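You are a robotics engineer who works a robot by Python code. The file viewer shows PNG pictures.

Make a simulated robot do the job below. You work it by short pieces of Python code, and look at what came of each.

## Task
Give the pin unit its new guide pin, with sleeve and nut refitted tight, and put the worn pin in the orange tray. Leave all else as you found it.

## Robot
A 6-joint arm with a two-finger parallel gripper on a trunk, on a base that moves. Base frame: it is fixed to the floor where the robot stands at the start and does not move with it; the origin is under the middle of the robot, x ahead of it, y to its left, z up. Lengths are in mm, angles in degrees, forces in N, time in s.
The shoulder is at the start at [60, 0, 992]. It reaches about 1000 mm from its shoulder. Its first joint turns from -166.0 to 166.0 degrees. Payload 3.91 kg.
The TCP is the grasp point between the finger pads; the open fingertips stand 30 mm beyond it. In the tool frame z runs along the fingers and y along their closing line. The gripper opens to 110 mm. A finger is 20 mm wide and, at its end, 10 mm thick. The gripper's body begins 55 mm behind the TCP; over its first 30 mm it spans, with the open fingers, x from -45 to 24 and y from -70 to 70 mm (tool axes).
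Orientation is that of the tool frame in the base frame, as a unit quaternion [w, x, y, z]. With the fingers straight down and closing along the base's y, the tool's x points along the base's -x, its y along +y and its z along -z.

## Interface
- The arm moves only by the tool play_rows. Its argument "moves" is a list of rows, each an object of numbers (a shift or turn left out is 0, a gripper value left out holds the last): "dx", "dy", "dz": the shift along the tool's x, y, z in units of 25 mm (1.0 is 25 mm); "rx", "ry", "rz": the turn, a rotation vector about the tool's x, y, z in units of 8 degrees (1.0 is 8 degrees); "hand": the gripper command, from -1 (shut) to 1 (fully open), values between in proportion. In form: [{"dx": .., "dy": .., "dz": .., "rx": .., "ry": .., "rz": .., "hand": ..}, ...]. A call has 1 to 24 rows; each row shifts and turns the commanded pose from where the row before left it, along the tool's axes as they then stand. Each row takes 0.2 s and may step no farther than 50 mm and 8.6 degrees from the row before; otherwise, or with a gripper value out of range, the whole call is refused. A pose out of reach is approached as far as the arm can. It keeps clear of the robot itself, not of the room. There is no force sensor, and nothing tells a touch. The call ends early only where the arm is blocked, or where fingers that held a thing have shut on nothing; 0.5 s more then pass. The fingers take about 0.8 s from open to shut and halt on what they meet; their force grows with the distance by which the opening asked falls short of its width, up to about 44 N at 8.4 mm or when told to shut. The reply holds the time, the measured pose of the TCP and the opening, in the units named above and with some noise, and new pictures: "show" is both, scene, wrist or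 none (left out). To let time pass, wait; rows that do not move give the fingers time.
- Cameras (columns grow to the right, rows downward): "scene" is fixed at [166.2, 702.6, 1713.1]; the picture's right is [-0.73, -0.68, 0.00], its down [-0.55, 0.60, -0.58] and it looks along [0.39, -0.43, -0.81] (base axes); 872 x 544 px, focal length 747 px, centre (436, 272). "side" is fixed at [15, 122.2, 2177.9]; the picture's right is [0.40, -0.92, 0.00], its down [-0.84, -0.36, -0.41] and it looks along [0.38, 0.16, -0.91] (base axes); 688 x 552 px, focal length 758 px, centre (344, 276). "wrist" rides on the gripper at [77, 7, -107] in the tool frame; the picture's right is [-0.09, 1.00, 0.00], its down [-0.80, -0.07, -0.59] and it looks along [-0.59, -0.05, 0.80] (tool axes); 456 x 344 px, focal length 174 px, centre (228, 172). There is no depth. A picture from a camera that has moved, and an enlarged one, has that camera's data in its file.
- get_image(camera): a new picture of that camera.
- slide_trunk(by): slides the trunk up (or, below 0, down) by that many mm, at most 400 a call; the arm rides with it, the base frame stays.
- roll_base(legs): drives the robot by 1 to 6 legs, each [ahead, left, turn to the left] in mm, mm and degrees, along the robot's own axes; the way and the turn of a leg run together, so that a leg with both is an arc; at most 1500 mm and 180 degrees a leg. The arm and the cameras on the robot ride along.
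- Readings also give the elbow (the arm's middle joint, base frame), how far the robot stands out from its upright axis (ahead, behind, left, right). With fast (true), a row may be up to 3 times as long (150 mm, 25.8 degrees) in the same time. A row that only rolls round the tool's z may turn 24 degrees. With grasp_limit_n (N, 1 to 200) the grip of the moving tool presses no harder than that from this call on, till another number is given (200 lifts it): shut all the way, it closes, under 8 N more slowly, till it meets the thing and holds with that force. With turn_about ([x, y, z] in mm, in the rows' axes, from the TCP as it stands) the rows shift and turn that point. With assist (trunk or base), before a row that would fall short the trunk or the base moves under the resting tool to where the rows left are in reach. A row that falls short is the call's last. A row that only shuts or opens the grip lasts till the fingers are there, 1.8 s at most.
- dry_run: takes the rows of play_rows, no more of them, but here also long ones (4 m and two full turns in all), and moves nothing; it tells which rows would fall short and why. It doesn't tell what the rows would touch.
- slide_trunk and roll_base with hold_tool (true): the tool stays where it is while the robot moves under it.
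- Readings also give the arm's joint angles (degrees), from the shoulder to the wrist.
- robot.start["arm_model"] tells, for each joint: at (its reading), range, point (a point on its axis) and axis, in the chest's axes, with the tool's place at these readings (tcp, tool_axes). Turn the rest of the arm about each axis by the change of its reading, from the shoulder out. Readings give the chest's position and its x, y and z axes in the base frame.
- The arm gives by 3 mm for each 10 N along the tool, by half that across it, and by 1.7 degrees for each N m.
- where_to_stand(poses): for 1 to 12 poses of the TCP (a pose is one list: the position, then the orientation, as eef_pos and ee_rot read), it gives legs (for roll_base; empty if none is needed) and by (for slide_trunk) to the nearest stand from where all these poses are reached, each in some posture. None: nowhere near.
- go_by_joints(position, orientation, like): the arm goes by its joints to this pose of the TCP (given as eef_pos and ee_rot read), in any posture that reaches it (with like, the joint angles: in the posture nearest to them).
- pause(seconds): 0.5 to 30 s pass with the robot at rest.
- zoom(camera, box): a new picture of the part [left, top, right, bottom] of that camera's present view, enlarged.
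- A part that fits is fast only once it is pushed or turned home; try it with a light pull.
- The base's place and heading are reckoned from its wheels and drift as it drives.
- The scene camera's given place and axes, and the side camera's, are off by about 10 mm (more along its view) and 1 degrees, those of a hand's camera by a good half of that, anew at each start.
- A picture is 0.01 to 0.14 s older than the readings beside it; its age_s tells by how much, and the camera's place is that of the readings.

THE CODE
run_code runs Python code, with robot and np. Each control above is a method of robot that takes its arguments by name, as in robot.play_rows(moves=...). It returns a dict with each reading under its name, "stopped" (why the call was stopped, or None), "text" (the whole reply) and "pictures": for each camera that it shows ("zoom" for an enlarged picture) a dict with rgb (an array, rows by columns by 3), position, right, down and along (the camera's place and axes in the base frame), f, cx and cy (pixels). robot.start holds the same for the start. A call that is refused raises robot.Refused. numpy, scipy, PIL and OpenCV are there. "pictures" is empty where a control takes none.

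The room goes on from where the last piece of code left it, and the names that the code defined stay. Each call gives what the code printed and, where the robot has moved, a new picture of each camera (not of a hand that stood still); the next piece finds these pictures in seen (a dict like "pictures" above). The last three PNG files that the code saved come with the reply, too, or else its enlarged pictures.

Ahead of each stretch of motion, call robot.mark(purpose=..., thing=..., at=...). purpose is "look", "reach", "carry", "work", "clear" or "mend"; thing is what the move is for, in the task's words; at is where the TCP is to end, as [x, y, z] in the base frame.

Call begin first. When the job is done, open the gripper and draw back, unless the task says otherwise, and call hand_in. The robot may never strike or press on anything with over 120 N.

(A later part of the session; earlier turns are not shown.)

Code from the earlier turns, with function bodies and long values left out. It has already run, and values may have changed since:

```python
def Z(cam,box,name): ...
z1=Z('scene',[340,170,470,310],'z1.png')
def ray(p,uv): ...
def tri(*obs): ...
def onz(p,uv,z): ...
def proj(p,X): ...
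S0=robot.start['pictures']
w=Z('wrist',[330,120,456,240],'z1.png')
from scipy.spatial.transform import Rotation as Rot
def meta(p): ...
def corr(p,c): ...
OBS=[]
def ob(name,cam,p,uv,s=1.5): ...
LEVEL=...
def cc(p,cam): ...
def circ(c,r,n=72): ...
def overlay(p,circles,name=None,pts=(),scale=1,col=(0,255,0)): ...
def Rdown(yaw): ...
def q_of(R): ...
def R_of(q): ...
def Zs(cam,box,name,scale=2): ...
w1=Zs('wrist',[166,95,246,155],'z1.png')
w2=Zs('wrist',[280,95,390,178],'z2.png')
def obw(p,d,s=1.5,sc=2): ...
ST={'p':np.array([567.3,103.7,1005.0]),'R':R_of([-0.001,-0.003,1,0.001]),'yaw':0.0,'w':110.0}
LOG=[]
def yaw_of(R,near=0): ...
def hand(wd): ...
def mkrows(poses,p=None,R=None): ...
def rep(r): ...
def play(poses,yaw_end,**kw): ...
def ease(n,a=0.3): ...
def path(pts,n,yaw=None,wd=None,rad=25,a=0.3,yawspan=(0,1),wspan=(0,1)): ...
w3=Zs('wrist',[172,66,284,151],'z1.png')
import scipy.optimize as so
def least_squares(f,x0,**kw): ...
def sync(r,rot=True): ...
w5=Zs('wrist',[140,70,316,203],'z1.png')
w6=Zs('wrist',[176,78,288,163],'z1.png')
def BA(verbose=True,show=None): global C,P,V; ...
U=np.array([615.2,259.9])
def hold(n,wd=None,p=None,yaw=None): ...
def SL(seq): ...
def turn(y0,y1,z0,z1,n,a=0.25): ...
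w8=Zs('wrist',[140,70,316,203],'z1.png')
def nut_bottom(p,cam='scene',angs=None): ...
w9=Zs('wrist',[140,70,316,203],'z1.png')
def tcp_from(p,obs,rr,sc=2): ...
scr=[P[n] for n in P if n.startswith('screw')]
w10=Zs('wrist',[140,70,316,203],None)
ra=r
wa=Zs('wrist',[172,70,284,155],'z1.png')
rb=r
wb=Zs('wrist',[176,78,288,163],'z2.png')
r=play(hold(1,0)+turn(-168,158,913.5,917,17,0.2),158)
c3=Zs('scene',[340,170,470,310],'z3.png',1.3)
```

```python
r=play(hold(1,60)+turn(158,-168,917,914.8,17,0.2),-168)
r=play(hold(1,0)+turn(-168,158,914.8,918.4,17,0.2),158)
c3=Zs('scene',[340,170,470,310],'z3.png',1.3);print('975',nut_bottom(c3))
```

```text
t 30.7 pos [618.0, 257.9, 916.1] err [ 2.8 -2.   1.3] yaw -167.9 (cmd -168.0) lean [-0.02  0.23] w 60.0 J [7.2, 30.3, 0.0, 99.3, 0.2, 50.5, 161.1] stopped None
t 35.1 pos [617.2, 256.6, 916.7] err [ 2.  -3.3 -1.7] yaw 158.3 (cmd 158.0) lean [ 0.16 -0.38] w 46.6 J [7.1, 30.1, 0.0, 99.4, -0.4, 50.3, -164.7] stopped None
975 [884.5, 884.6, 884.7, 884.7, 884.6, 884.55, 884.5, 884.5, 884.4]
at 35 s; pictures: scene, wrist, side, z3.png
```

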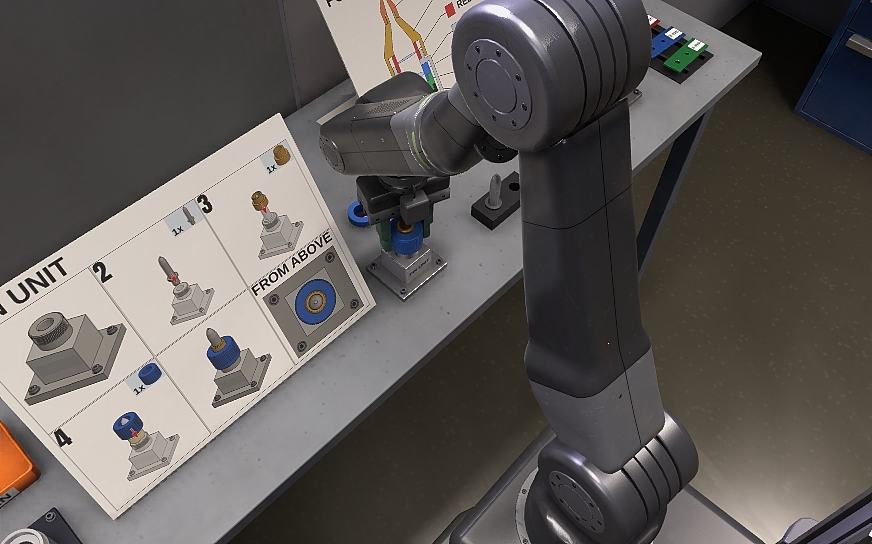

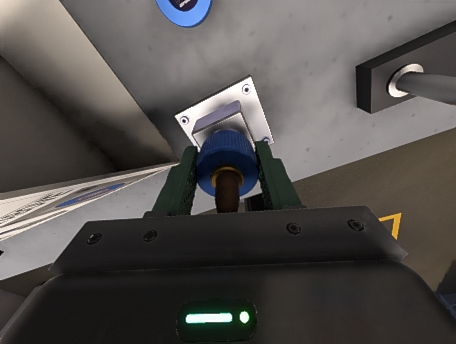

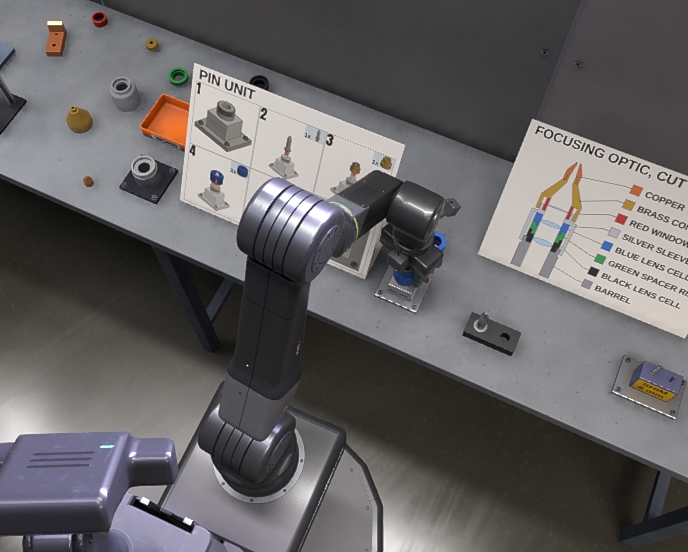

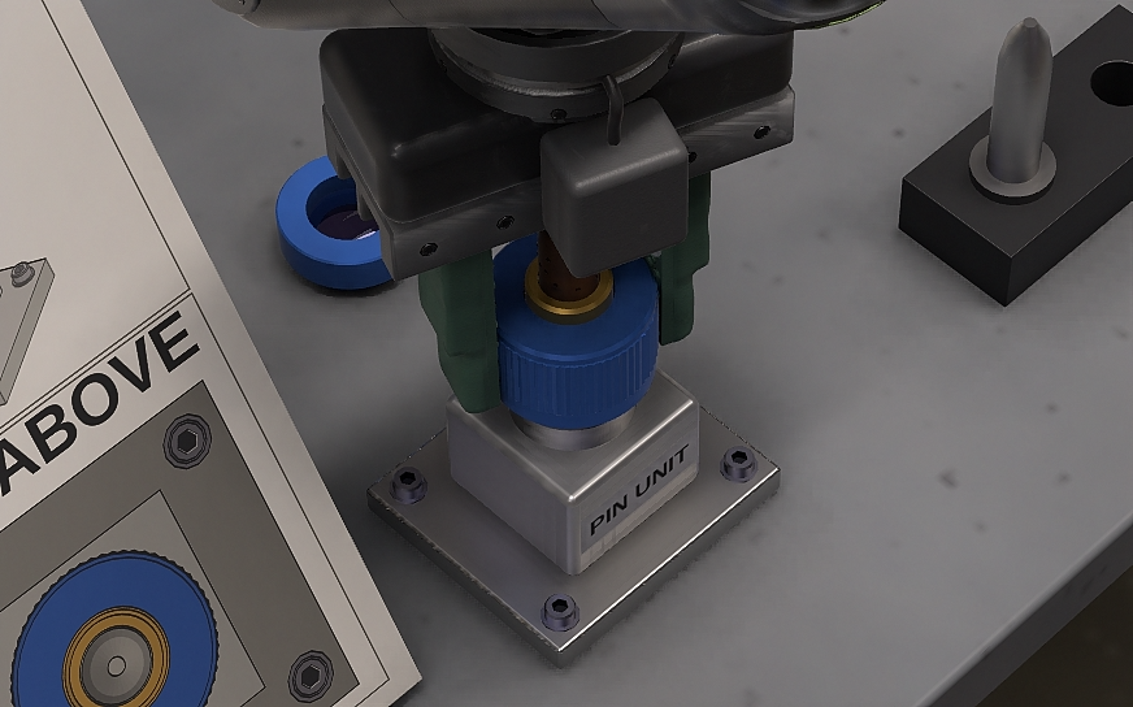

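```python
wc=Zs('wrist',[172,70,284,155],'z1.png');rc=r
wd_=Zs('wrist',[172,125,284,210],'z2.png')
p0=S0['wrist'];R0=R_of(robot.start['ee_rot'])
MN_p=R0.inv().apply(p0['position']-np.array(robot.start['eef_pos']));MN_R=R0.inv()*Rot.from_matrix(np.stack([p0['right'],p0['down'],p0['along']],1))
print(MN_p,MN_R.as_matrix().T)
MN_p=np.array([77.,7,-107])
VIEWS={}
def addview(name,rr,pic): VIEWS[name]=dict(p=np.array(rr['eef_pos'],float),R=R_of(rr['ee_rot']),cam=meta(pic),obs=[],held=False)
def vo(name,pic,d,sc=2,s=0.6):
    for n,uv in d.items(): VIEWS[name]['obs'].append((n,(np.array(uv)/sc-[pic['cx'],pic['cy']])/pic['f'],s/pic['f']))
addview('start',robot.start,w);addview('roll',{'eef_pos':[567.3,103.7,1005.0],'ee_rot':[-0.001,-0.003,1,0.001]},w1)
addview('above',LOG[0][0],w3);addview('w6',LOG[4][0],w6);addview('w8',LOG[6][0],w8);addview('w9',LOG[7][0],w9);addview('wa',ra,wa);addview('wb',rb,wb)
for n,c,p,uv,s in OBS:
    if c=='wrist' and not n.startswith('f'):
        for k,v in VIEWS.items():
            if np.allclose(v['cam']['position'],p['position']): vo(k,p,{n:uv},1,s*0.4)
vo('w8',w8,{'screw -x+y':(324,112),'screw +x+y':(646,180)},s=.4)
vo('w9',w9,{'screw +x+y':(225,265),'screw +x-y':(554,98),'screw -x-y':(660,374)},s=.4)
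vo('wa',wa,{'screw +x+y':(113,408),'screw +x-y':(624,155)},s=.4)
vo('wb',wb,{'screw +x+y':(154,147),'screw +x-y':(736,234),'screw -x+y':(141,592)},s=.4)
VIEWS['w8']['held']=VIEWS['w9']['held']=True
FING=[]  # (sx,sy,opening,normalised uv,sigma)
def fo(pic,sc,wd,d):
    for (sx,sy),uv in d.items(): FING.append((sx,sy,wd,(np.array(uv)/sc-[pic['cx'],pic['cy']])/pic['f'],1.2/pic['f']))
fo(w5,2.5,71.8,{(1,-1):(273,497),(-1,-1):(305,617),(1,1):(845,454),(-1,1):(836,580)})
fo(w2,2,109.9,{(1,1):(115,360),(-1,1):(91,522)})
fo(wb,2,60.3,{(1,-1):(110,554),(1,1):(710,506),(-1,1):(702,672)})
fo(wa,2,60.3,{(1,-1):(142,618),(1,1):(742,571)})
fo(w6,2,71.8,{(1,-1):(52,558),(1,1):(767,502),(-1,1):(757,668)})
def BA2(show=()):
    global C,P,MP,MR,VP
    FO=[o for o in OBS if o[1]!='wrist' and not o[0].startswith('f')]
    names=sorted({o[0] for o in FO}|{o[0] for v in VIEWS.values() for o in v['obs']});vs=list(VIEWS)
    x0=np.concatenate([C['scene'],C['side'],np.zeros(6),[10,29,0]]+[P[n] for n in names]+[np.zeros(6*len(vs))]);k=21+3*len(names)
    def un(x):
        return ({'scene':x[:6],'side':x[6:12],'wrist':C['wrist']},MN_p+x[12:15],MN_R*Rot.from_rotvec(np.radians(x[15:18])),x[18:21],{n:x[21+3*i:24+3*i] for i,n in enumerate(names)},
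            {v:(VIEWS[v]['p']+x[k+6*i:k+6*i+3],Rot.from_rotvec(np.radians(x[k+6*i+3:k+6*i+6]))*VIEWS[v]['R']) for i,v in enumerate(vs)})
    def f(x):
        C_,mp,mr,fg,P_,VP=un(x);r=[];cam={c:corr(meta(S0[c]),C_[c]) for c in('scene','side')};M=mr.as_matrix()
        for n,c,p,uv,s in FO:
            q=dict(cam[c]);q.update(f=p['f'],cx=p['cx'],cy=p['cy']);r+=list((proj(q,P_[n])-uv)/s*2.5)
        r+=list(x[:18]/np.array([10,10,15,1,1,1]*2+[6,6,6,.6,.6,.6]))
        r+=list((fg-[10,29.5,0])/[.5,.7,.7])
        for sx,sy,wd,uv,s in FING:
            v=(np.array([sx*fg[0],sy*(wd/2+fg[2]),fg[1]])-mp)@M;r+=list((v[:2]/v[2]-uv)/s)
        cen=np.mean([P_[n] for n in P_ if n.startswith('screw')],0)
        for i,vn in enumerate(vs):
            V_=VIEWS[vn];T,R=VP[vn];cp=T+R.apply(mp);CM=R.as_matrix()@M
            for n,uv,s in V_['obs']:
                v=(P_[n]-cp)@CM;r+=list((v[:2]/v[2]-uv)/s)
            r+=list(x[k+6*i:k+6*i+6]/[.9,.9,.9,.15,.15,.15])
            c=V_['cam'];r+=list((T+R.apply(MN_p)-c['position'])/.9)
            r+=list(np.degrees((R*MN_R*Rot.from_matrix(np.stack([c['right'],c['down'],c['along']],1)).inv()).as_rotvec())/.15)
            if V_['held']: r.append(R.inv().apply(np.array([cen[0],cen[1],896])-T)[1]/0.2)
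        for L in LEVEL:
            z=np.array([P_[n][2] for n in L]);r+=list((z-z.mean())/0.2)
        return np.array(r)
    sol=so.least_squares(f,x0,method='lm',max_nfev=3000);C,MP,MR,fg,P,VP=un(sol.x)
    sd=np.sqrt(np.diag(np.linalg.inv(sol.jac.T@sol.jac)))
    print('cost',sol.cost,len(sol.fun)-len(x0),'mount',MP.round(2),sol.x[15:18].round(2),sd[12:18].round(2),'fg',fg.round(2))
    for i,v in enumerate(vs): 
        T,R=VP[v];print(v,T.round(2),'yaw %.2f'%yaw_of(R),'lean',np.degrees(R.apply([0,0,1])[:2]).round(2),'d read',sol.x[k+6*i:k+6*i+6].round(2),'d cam',(T+R.apply(MN_p)-VIEWS[v]['cam']['position']).round(2))
    for n in show: print(n,P[n].round(2))
    print('screw centre',np.mean([P[n] for n in P if n.startswith('screw')],0))
BA2(['worn tip','new tip','hole','h -x+y bottom'])
```

```text
[  76.9    8.3 -107.7] [[-8.93847623e-02  9.95996840e-01 -8.11997295e-04]
 [-8.01416791e-01 -7.24063925e-02 -5.93707370e-01]
 [-5.91389458e-01 -5.24176438e-02  8.04680620e-01]]
cost 108.45945197188 226 mount [  76.52    6.94 -100.93] [-0.12  0.36 -0.29] [0.38 0.23 0.88 0.08 0.08 0.08] fg [ 9.74 29.43  0.94]
start [ 417.76 -269.2  1005.81] yaw 0.03 lean [ 0.13 -0.03] d read [-0.04  1.2   1.11 -0.03 -0.13  0.03] d cam [-0.37 -0.1   0.24]
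roll [ 567.35  104.18 1006.32] yaw 0.45 lean [-0.12  0.03] d read [ 0.05  0.48  1.32 -0.08  0.01  0.11] d cam [ 0.03 -0.48  0.38]
above [ 615.77  259.73 1002.83] yaw -164.63 lean [ 0.03 -0.04] d read [ 0.77  1.03  1.03  0.07 -0.02  0.08] d cam [-0.59 -1.23 -0.54]
w6 [614.98 262.02 911.9 ] yaw -164.62 lean [-0.08 -0.12] d read [ 0.58  0.22  0.6   0.01 -0.02  0.09] d cam [-0.16 -0.78 -0.64]
w8 [614.49 260.83 912.81] yaw -74.81 lean [ 0.01 -0.13] d read [-1.11  1.33 -0.59 -0.04 -0.08 -0.09] d cam [ 0.55 -0.99  0.04]
w9 [616.28 258.3  913.52] yaw 157.93 lean [ 0.14 -0.12] d read [-0.42  0.8  -0.68  0.04  0.06 -0.06] d cam [ 0.43 -1.4  -0.93]
wa [617.5  259.46 916.24] yaw 158.23 lean [ 0.14 -0.01] d read [0.2  0.66 0.54 0.14 0.07 0.13] d cam [0.56 0.23 0.12]
wb [615.59 259.34 914.61] yaw -168.28 lean [-0.08 -0.25] d read [ 0.09  0.54 -1.19 -0.01 -0.01  0.25] d cam [-0.55 -1.5  -0.83]
worn tip [615.04 258.85 956.54]
new tip [591.24  93.59 910.42]
hole [590.17  43.45 844.34]
h -x+y bottom [569.91 118.97 820.92]
screw centre [614.84298085 258.88532776 834.75976049]
at 35 s; pictures: z1.png, z2.png
```

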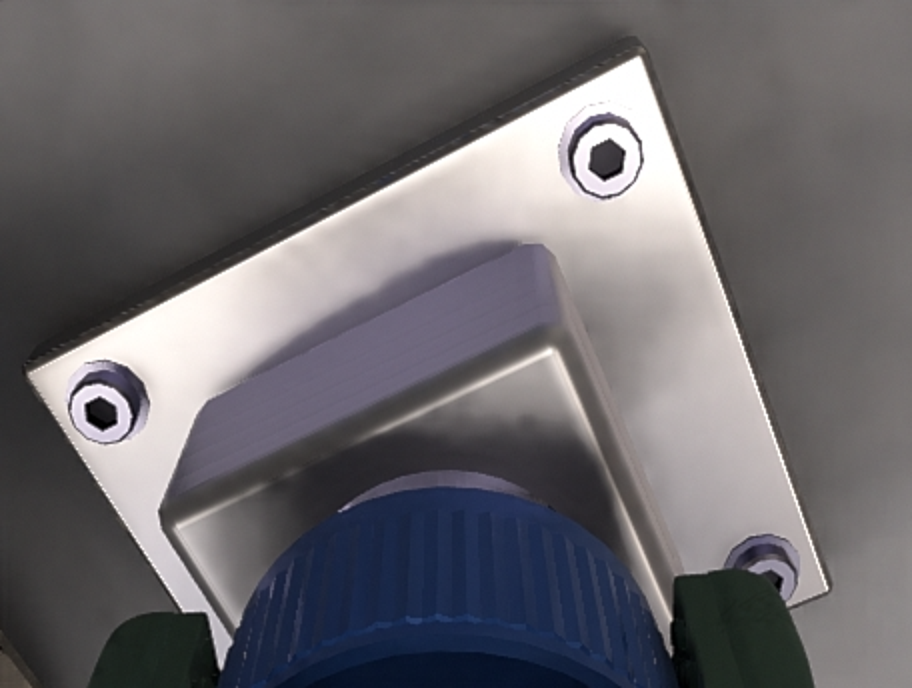

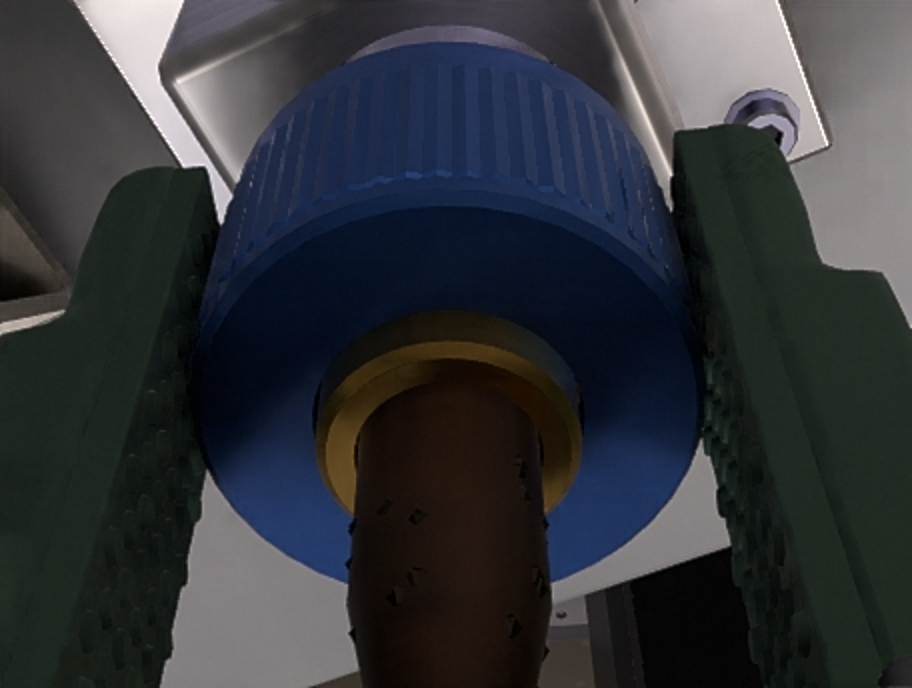

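```python
def wcam(pic,T,R):
    q=meta(pic);q['position']=np.array(T)+R.apply(MP);q['right'],q['down'],q['along']=(R*MR).as_matrix().T;q['rgb']=pic.get('rgb');return q
def prior(rr,pic):
    R1=R_of(rr['ee_rot']);R2=Rot.from_matrix(np.stack([pic['right'],pic['down'],pic['along']],1))*MN_R.inv()
    R=Rot.concatenate([R1,R2]).mean();return (np.array(rr['eef_pos'])+pic['position']-R.apply(MN_p))/2,R
def loc(rr,*po,sc=2):
    T0,R0=prior(rr,po[0][0])
    def un(x): return T0+x[:3],Rot.from_rotvec(np.radians(x[3:]))*R0
    def f(x):
        T,R=un(x);return np.concatenate([(proj(wcam(pic,T,R),P[n])-np.array(uv)/sc)/0.4 for pic,obs in po for n,uv in obs.items()]+[x[:3]/0.8,x[3:]/0.1])
    s=so.least_squares(f,np.zeros(6));T,R=un(s.x)
    print('TCP',T.round(2),'yaw %.2f'%yaw_of(R),'lean',np.degrees(R.apply([0,0,1])[:2]).round(2),'vs cmd',(T-ST['p']).round(2),'vs axis',(T[:2]-U).round(2),'res',s.fun.round(1));return T,R
U=np.array([614.85,258.9])
loc(rc,(wc,{'screw +x+y':(101,413),'screw +x-y':(607,160)}))
print(nut_bottom(z1),nut_bottom(c3))
```

```text
TCP [617.42 257.87 917.12] yaw 158.26 lean [ 0.13 -0.33] vs cmd [ 2.22 -2.03 -1.28] vs axis [ 2.57 -1.03] res [-0.3 -0.6  0.3  0.6  0.1 -0.1  0.1 -0.2 -0.  -0.9]
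[881.4, 881.5, 881.6, 881.7, 881.6, 881.6, 881.65, 881.65, 881.65] [885.55, 885.65, 885.75, 885.75, 885.65, 885.6, 885.65, 885.7, 885.65]
at 35 s; pictures: none, as the robot has not moved
```

```python
ST['p']=np.array([U[0]+2.3,U[1]-0.7,918.4])
r=play(hold(1,60)+turn(158,-168,918.4,915.6,17,0.2),-168);rb2=r
wb2=Zs('wrist',[176,78,288,163],'z1.png')
r=play(hold(1,0)+turn(-168,158,915.6,919.2,17,0.2),158);rc=r
wc=Zs('wrist',[172,70,284,155],'z2.png')
c3=Zs('scene',[340,170,470,310],'z3.png',1.3);print('1301',nut_bottom(c3))
```

```text
t 39.3 pos [615.1, 260.2, 914.7] err [ 0.2  1.3 -0.9] yaw -168.1 (cmd -168.0) lean [ 0.14 -0.22] w 60.6 J [6.9, 29.9, 0.0, 99.9, -0.2, 50.1, 161.7] stopped None
t 43.7 pos [614.2, 257.7, 917.0] err [-0.6 -1.2 -2.2] yaw 158.1 (cmd 158.0) lean [ 0.16 -0.38] w 46.2 J [6.9, 29.7, 0.0, 99.9, -0.7, 50.1, -164.2] stopped None
1301 [886.95, 887.1, 887.1, 887.1, 887.15, 887.15, 887.05, 886.95, 887.4]
at 44 s; pictures: scene, wrist, side, z1.png, z2.png, z3.png
```

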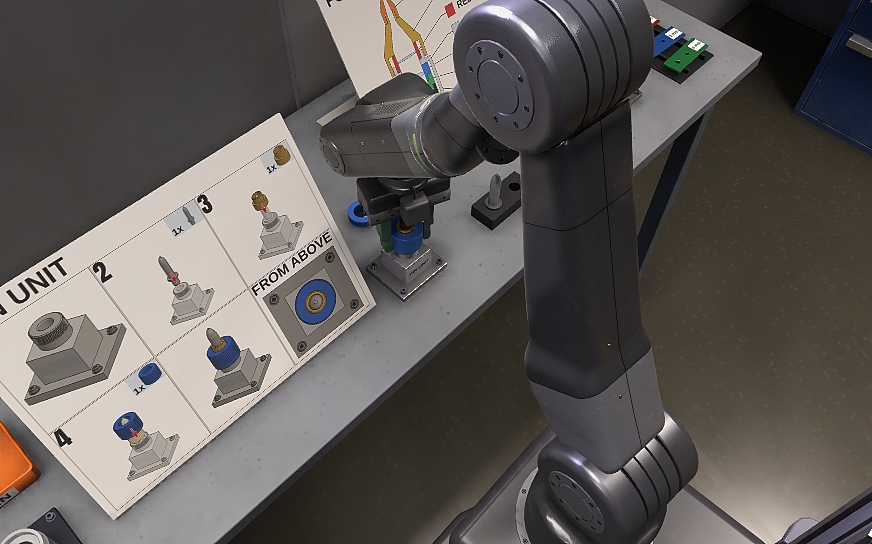

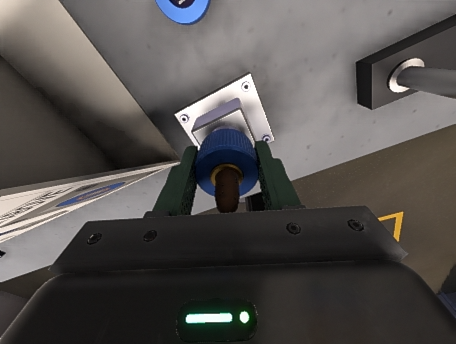

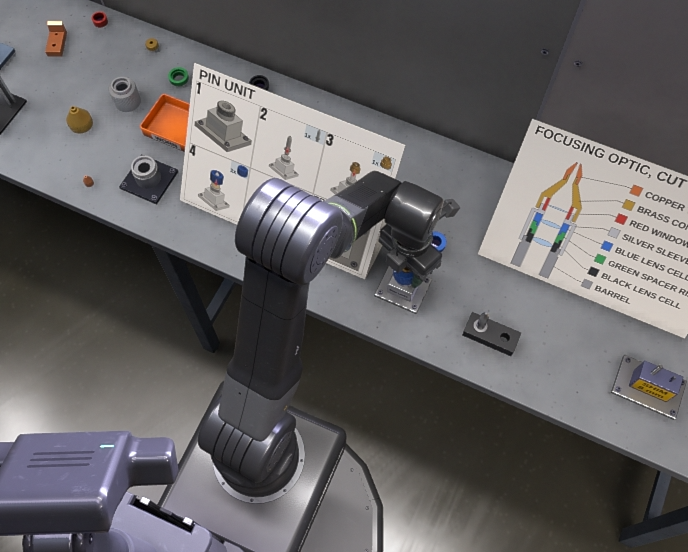

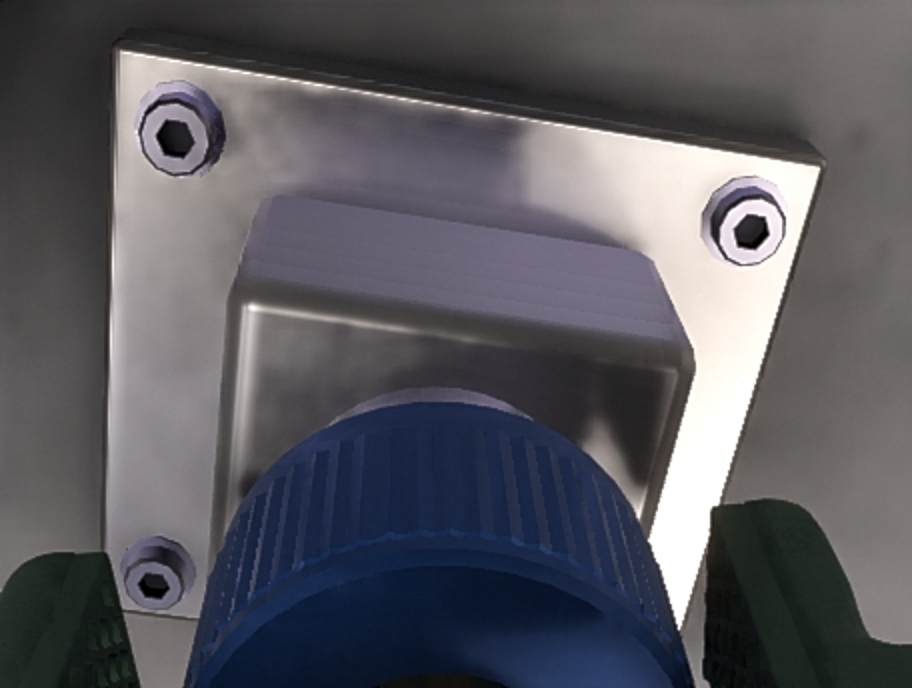

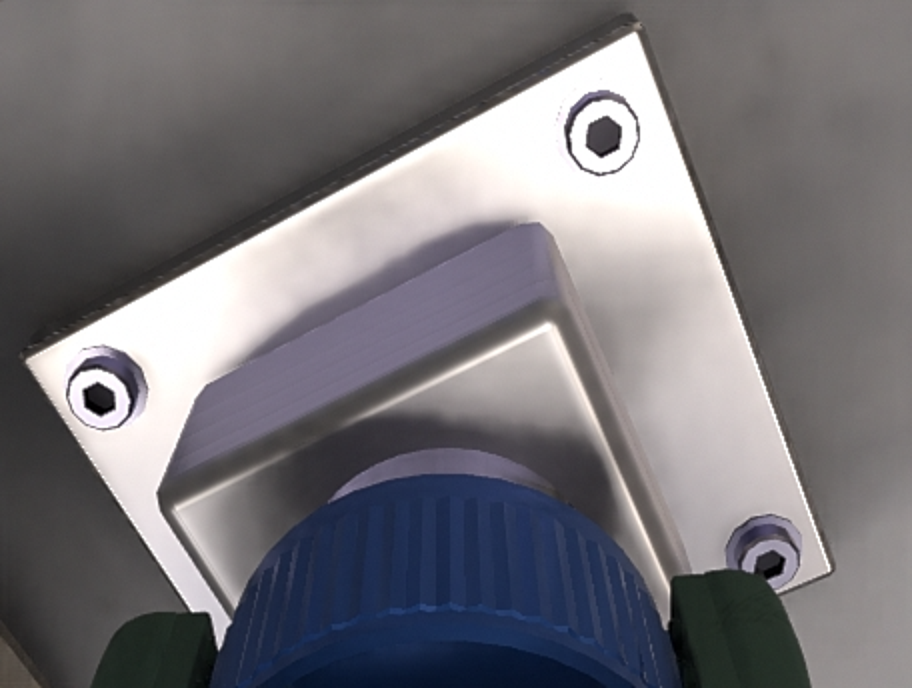

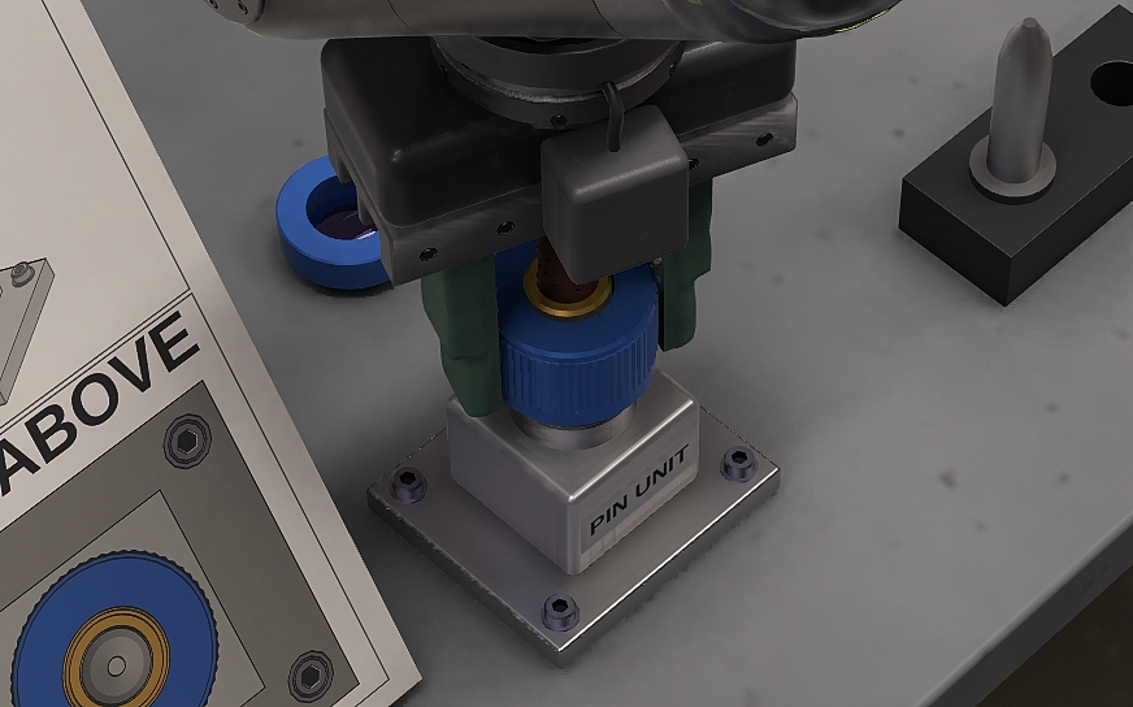

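```python
loc(rb2,(wb2,{'screw +x+y':(175,139),'screw +x-y':(751,232),'screw -x+y':(153,586)}))
loc(rc,(wc,{'screw +x+y':(98,398),'screw +x-y':(603,136),'screw -x-y':(769,564)}));
```

```text
TCP [614.75 261.09 915.43] yaw -167.85 lean [ 0.1  -0.12] vs cmd [-0.1   2.19 -3.77] vs axis [-0.1   2.19] res [-1.7  0.7  0.4 -0.5  1.5 -0.2  0.   0.3  0.5  0.2 -0.4  2.3]
TCP [615.2  259.   917.53] yaw 157.80 lean [ 0.16 -0.44] vs cmd [ 0.35  0.1  -1.67] vs axis [0.35 0.1 ] res [-0.6 -1.6  1.8  0.7 -1.4  0.8  0.4 -1.  -0.2 -0.7  0.  -3.8]
at 44 s; pictures: none, as the robot has not moved
```

```python
ST['p']=np.array([U[0],U[1]+1.4,919.2])
r=play(hold(1,60)+turn(158,-168,919.2,917.2,17,0.2),-168);rb2=r
wb2=Zs('wrist',[176,78,288,163],'z1.png')
r=play(hold(1,0)+turn(-168,158,917.2,921,17,0.2),158);rc=r
wc=Zs('wrist',[172,70,284,155],'z2.png')
c3=Zs('scene',[340,170,470,310],'z3.png',1.3);print('1627',nut_bottom(c3))
```

```text
t 47.9 pos [616.2, 257.0, 916.0] err [ 1.4 -1.9 -1.2] yaw -168.3 (cmd -168.0) lean [-0.22 -0.14] w 60.2 J [7.3, 30.1, 0.0, 99.7, -0.2, 50.3, 161.5] stopped None
t 52.5 pos [615.3, 258.6, 919.8] err [ 0.4 -0.3 -1.2] yaw 158.1 (cmd 158.0) lean [-0.11  0.02] w 46.7 J [7.2, 29.5, 0.0, 99.4, -0.1, 51.1, -164.7] stopped None
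1627 [889.25, 889.6, 889.55, 889.55, 889.8, 889.65, 889.55, 889.55, 889.4]
at 53 s; pictures: scene, wrist, side, z1.png, z2.png, z3.png
```

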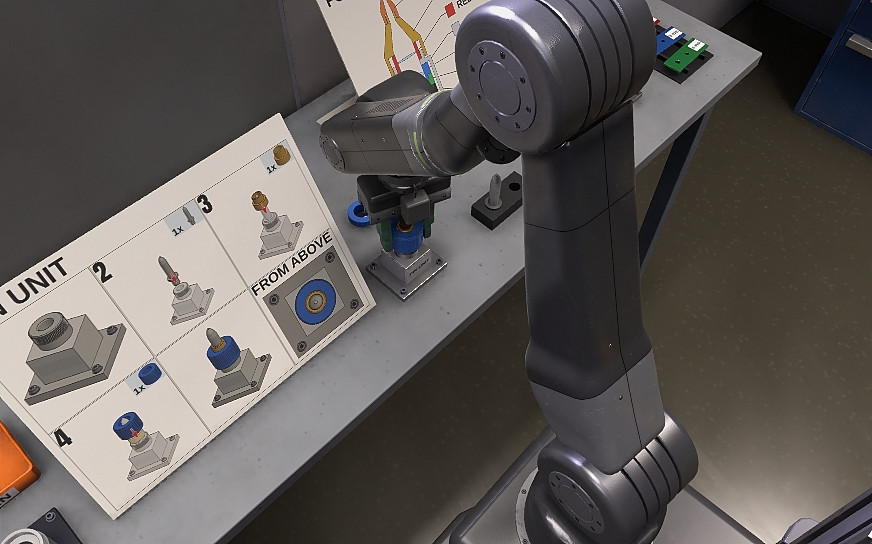

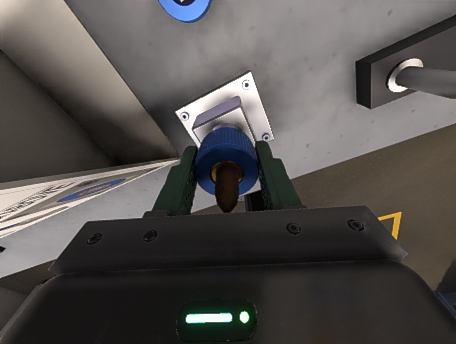

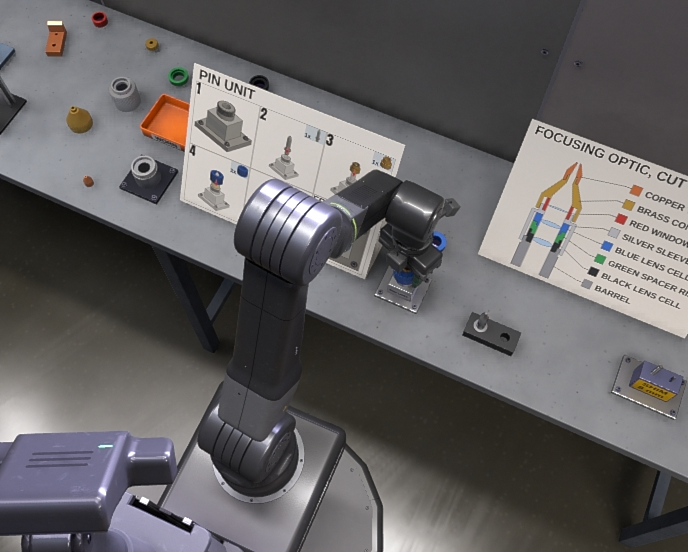

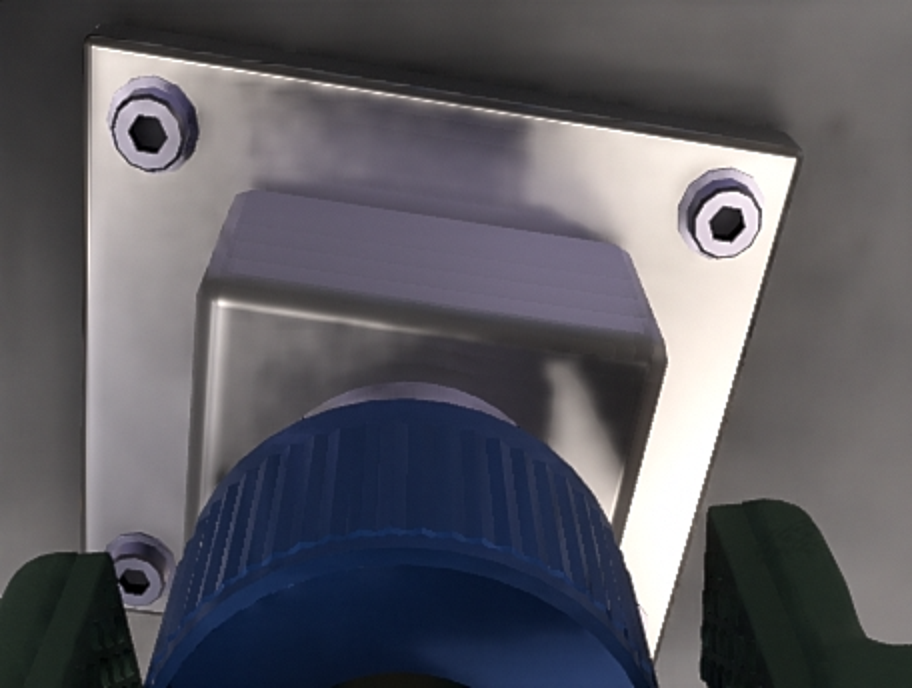

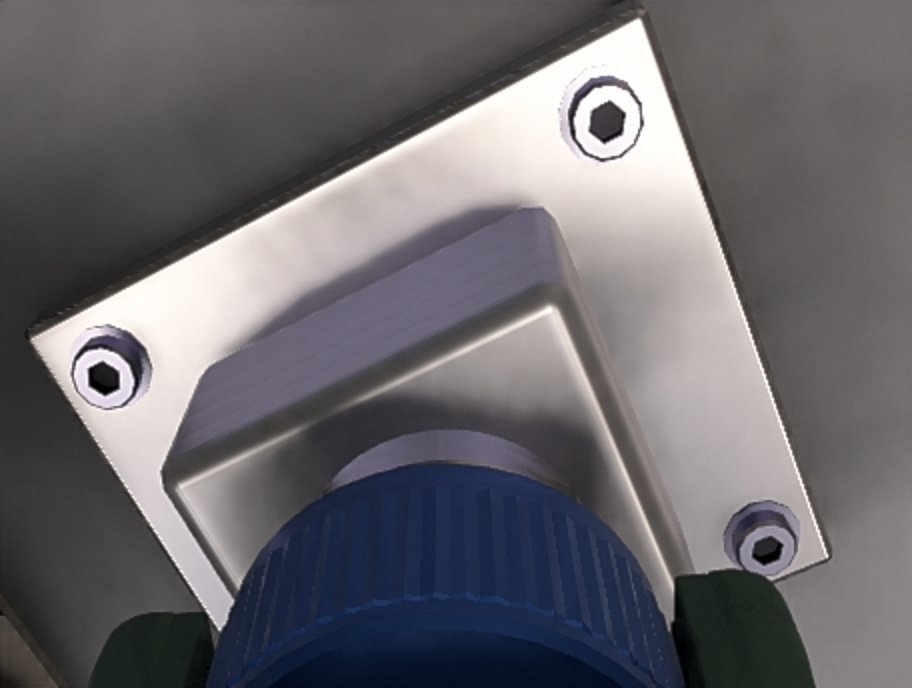

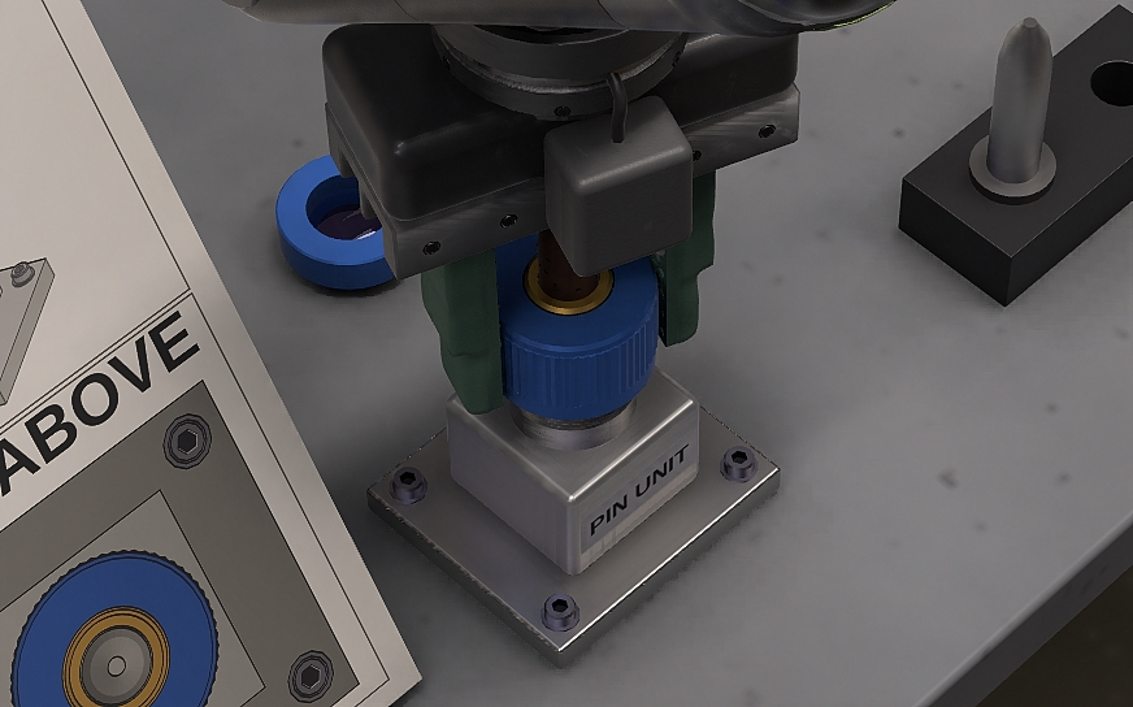

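```python
loc(rb2,(wb2,{'screw +x+y':(148,134),'screw +x-y':(727,224),'screw -x+y':(133,581)}))
T,R=loc(rc,(wc,{'screw +x+y':(103,378),'screw +x-y':(607,122),'screw -x-y':(767,550)}))
ST['p']=T.copy()
NUTSPOT=np.array([668.,160.])
robot.mark(purpose='carry',thing='nut',at=[*NUTSPOT,852])
ps,y=path([T+[0,0,7]],2)
r=play(ps,y);rc=r
wc=Zs('wrist',[172,66,284,151],'z2.png')
c3=Zs('scene',[340,170,470,310],'z3.png',1.3);print(nut_bottom(c3))
```

```text
TCP [614.86 257.9  915.78] yaw -168.13 lean [-0.2  -0.06] vs cmd [ 0.01 -1.   -5.22] vs axis [ 0.01 -1.  ] res [-1.5  0.3 -0.1 -0.2  1.9 -0.1 -0.6 -0.1 -0.4  0.  -0.2  2. ]
TCP [614.67 259.11 920.44] yaw 158.10 lean [-0.14  0.02] vs cmd [-0.18  0.21 -0.56] vs axis [-0.18  0.21] res [-0.1 -0.1  0.5  0.3 -0.4 -0.3 -0.8 -0.2 -0.6 -0.  -0.  -0.4]
t 53.5 pos [614.7, 258.8, 926.6] err [ 0.  -0.3 -0.8] yaw 158.1 (cmd 158.0) lean [-0.11  0.02] w 46.7 J [7.0, 28.8, 0.0, 99.2, -0.1, 52.1, -164.6] stopped None
[894.6, 895.05, 895.25, 895.4, 895.65, 895.7, 895.8, 895.85, 895.85]
at 54 s; pictures: scene, wrist, side, z2.png, z3.png
```

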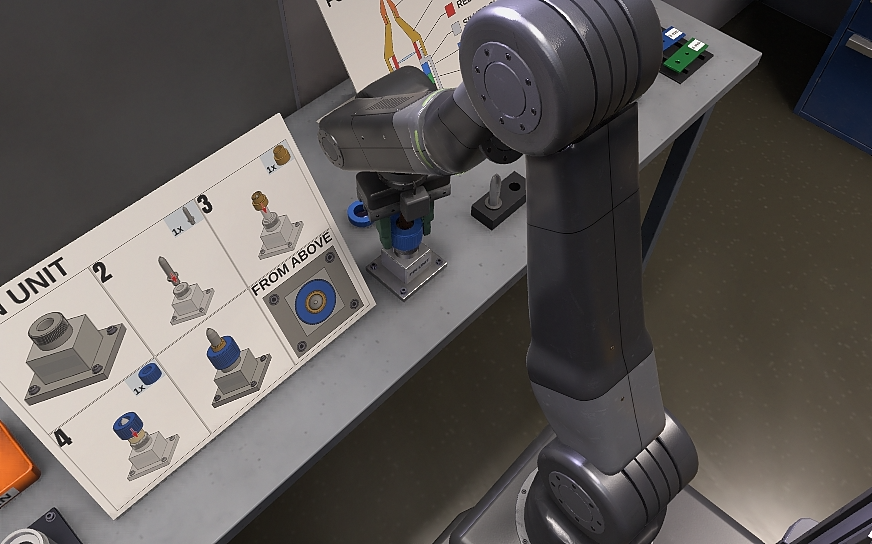

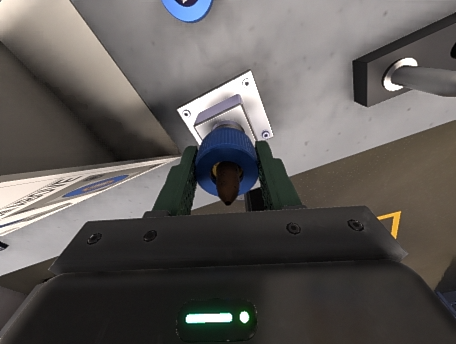

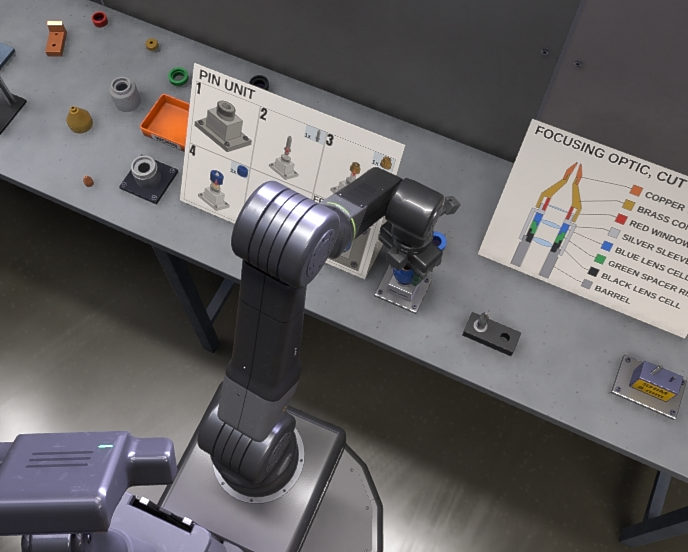

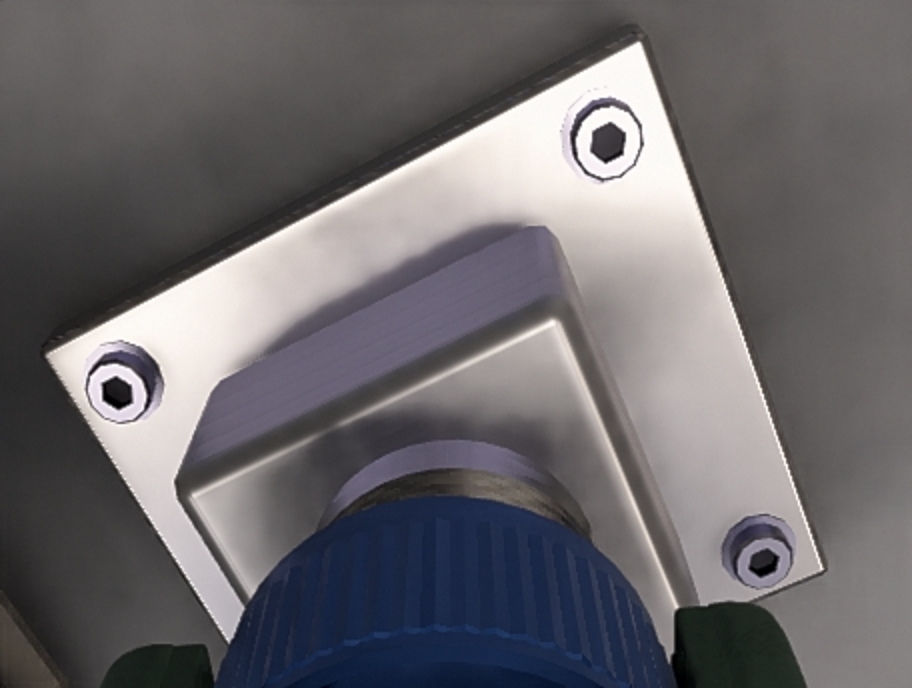

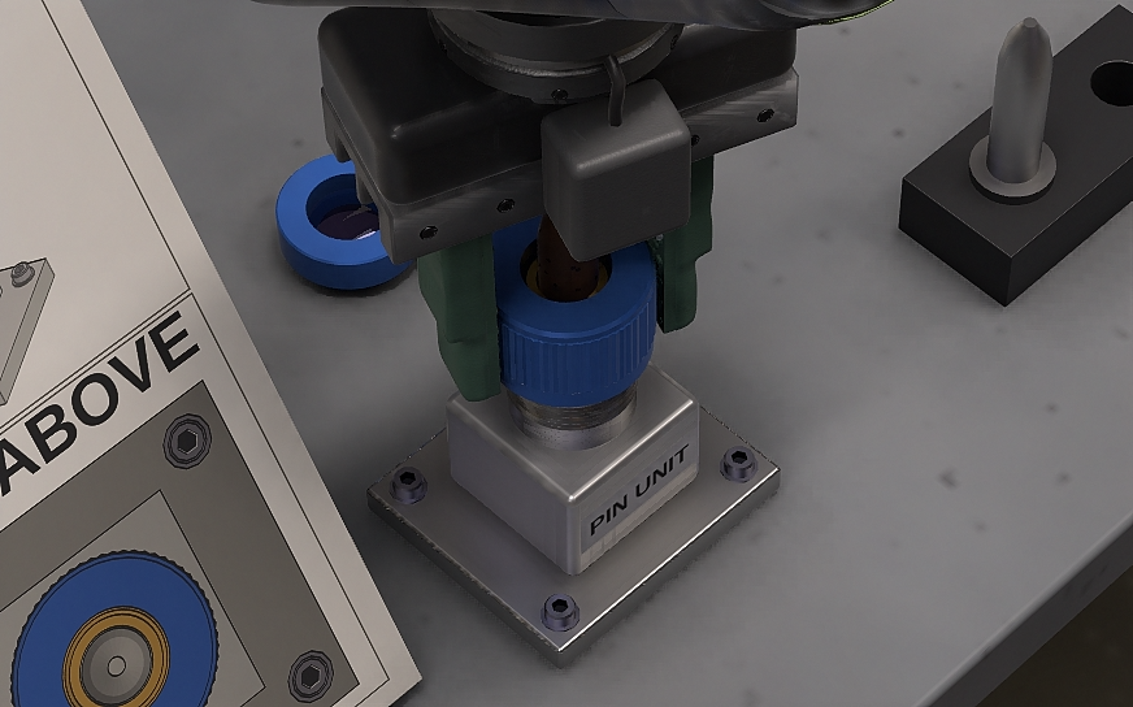

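```python
T,R=loc(rc,(wc,{'screw +x+y':(117,393),'screw +x-y':(608,144),'screw -x-y':(763,562)}))
nut_ref=Zs('wrist',[172,125,284,210],None)
ST['p']=T.copy()
def timed(pts,speeds,yaw=None,wd=None,rad=25,yawspan=(0,1),wspan=(0,1),acc=500,vy=41,nmax=24):
    # polyline with rounded corners, per-leg speed limits, trapezoid ramps; yaw spread over a part of the way
    P_=[ST['p']]+[np.array(q,float) for q in pts];rads=rad if hasattr(rad,'__len__') else [rad]*len(P_);D=[P_[0]];Vv=[speeds[0]]
    def line(B,v):
        A=D[-1];n=max(1,int(np.linalg.norm(B-A)))
        for t in np.linspace(0,1,n+1)[1:]: D.append(A+(B-A)*t);Vv.append(v)
    for i in range(1,len(P_)-1):
        u=P_[i-1]-P_[i];v=P_[i+1]-P_[i];lu,lv=np.linalg.norm(u),np.linalg.norm(v)
        A=P_[i]+u/lu*min(rads[i-1],lu*.5);B=P_[i]+v/lv*min(rads[i-1],lv*.5);line(A,speeds[i-1])
        for t in np.linspace(0,1,30)[1:]: D.append((1-t)**2*A+2*t*(1-t)*P_[i]+t*t*B);Vv.append(speeds[i-1] if t<.5 else speeds[i])
    line(P_[-1],speeds[-1]);D=np.array(D);Vv=np.array(Vv,float);ds=np.linalg.norm(np.diff(D,axis=0),axis=1)+1e-9;L=np.r_[0,np.cumsum(ds)];S=L/L[-1]
    y0=ST['yaw'];y1=y0 if yaw is None else yaw
    if abs(y1-y0)>1e-6:
        m=(S>=yawspan[0]-.01)&(S<=yawspan[1]+.01);Vv[m]=np.minimum(Vv[m],vy*(yawspan[1]-yawspan[0])*L[-1]/abs(y1-y0))
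    Vv[0]=Vv[-1]=3
    for i in range(1,len(Vv)): Vv[i]=min(Vv[i],np.sqrt(Vv[i-1]**2+2*acc*ds[i-1]))
    for i in range(len(Vv)-2,-1,-1): Vv[i]=min(Vv[i],np.sqrt(Vv[i+1]**2+2*acc*ds[i]))
    t=np.r_[0,np.cumsum(2*ds/(Vv[1:]+Vv[:-1]))];n=int(np.ceil(t[-1]/0.2));out=[]
    for tt in np.linspace(0,t[-1],n+1)[1:]:
        s=np.interp(tt,t,S);X=np.array([np.interp(s,S,D[:,k]) for k in range(3)])
        sy=np.clip((s-yawspan[0])/(yawspan[1]-yawspan[0]),0,1)
        out.append((X,Rdown(y0+(y1-y0)*sy),None if wd is None or s<=wspan[0] else wd))
    print('rows',n,'length',round(L[-1]))
    return out,y1
ps,y=timed([[*U,950],[*U,1012],[*NUTSPOT,1005],[*NUTSPOT,864],[*NUTSPOT,851]],[60,120,200,200,30],rad=[5,22,50,5])
r=play(ps,y);rc=r
wc=Zs('wrist',[172,125,284,210],'z1.png')
c3=Zs('scene',[390,150,520,260],'z2.png',1.3)
c4=Zs('side',[400,220,520,320],'z3.png',1.3)
```

```text
TCP [614.99 259.71 927.03] yaw 158.11 lean [-0.2   0.03] vs cmd [ 0.33  0.6  -0.41] vs axis [0.14 0.81] res [ 0.1  0.5 -0.  -0.4  0.   0.1 -0.3 -0.2  0.6  0.1  0.   0.5]
rows 14 length 325
t 55.5 pos [658.5, 178.1, 998.3] err [ -9.5  18.1 147.3] yaw 157.4 (cmd 158.0) lean [-0.22 -0.54] w 46.7 J [15.9, 30.2, 0.0, 82.6, -0.7, 67.2, -172.7] stopped None
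at 56 s; pictures: scene, wrist, side, z1.png, z2.png, z3.png
```

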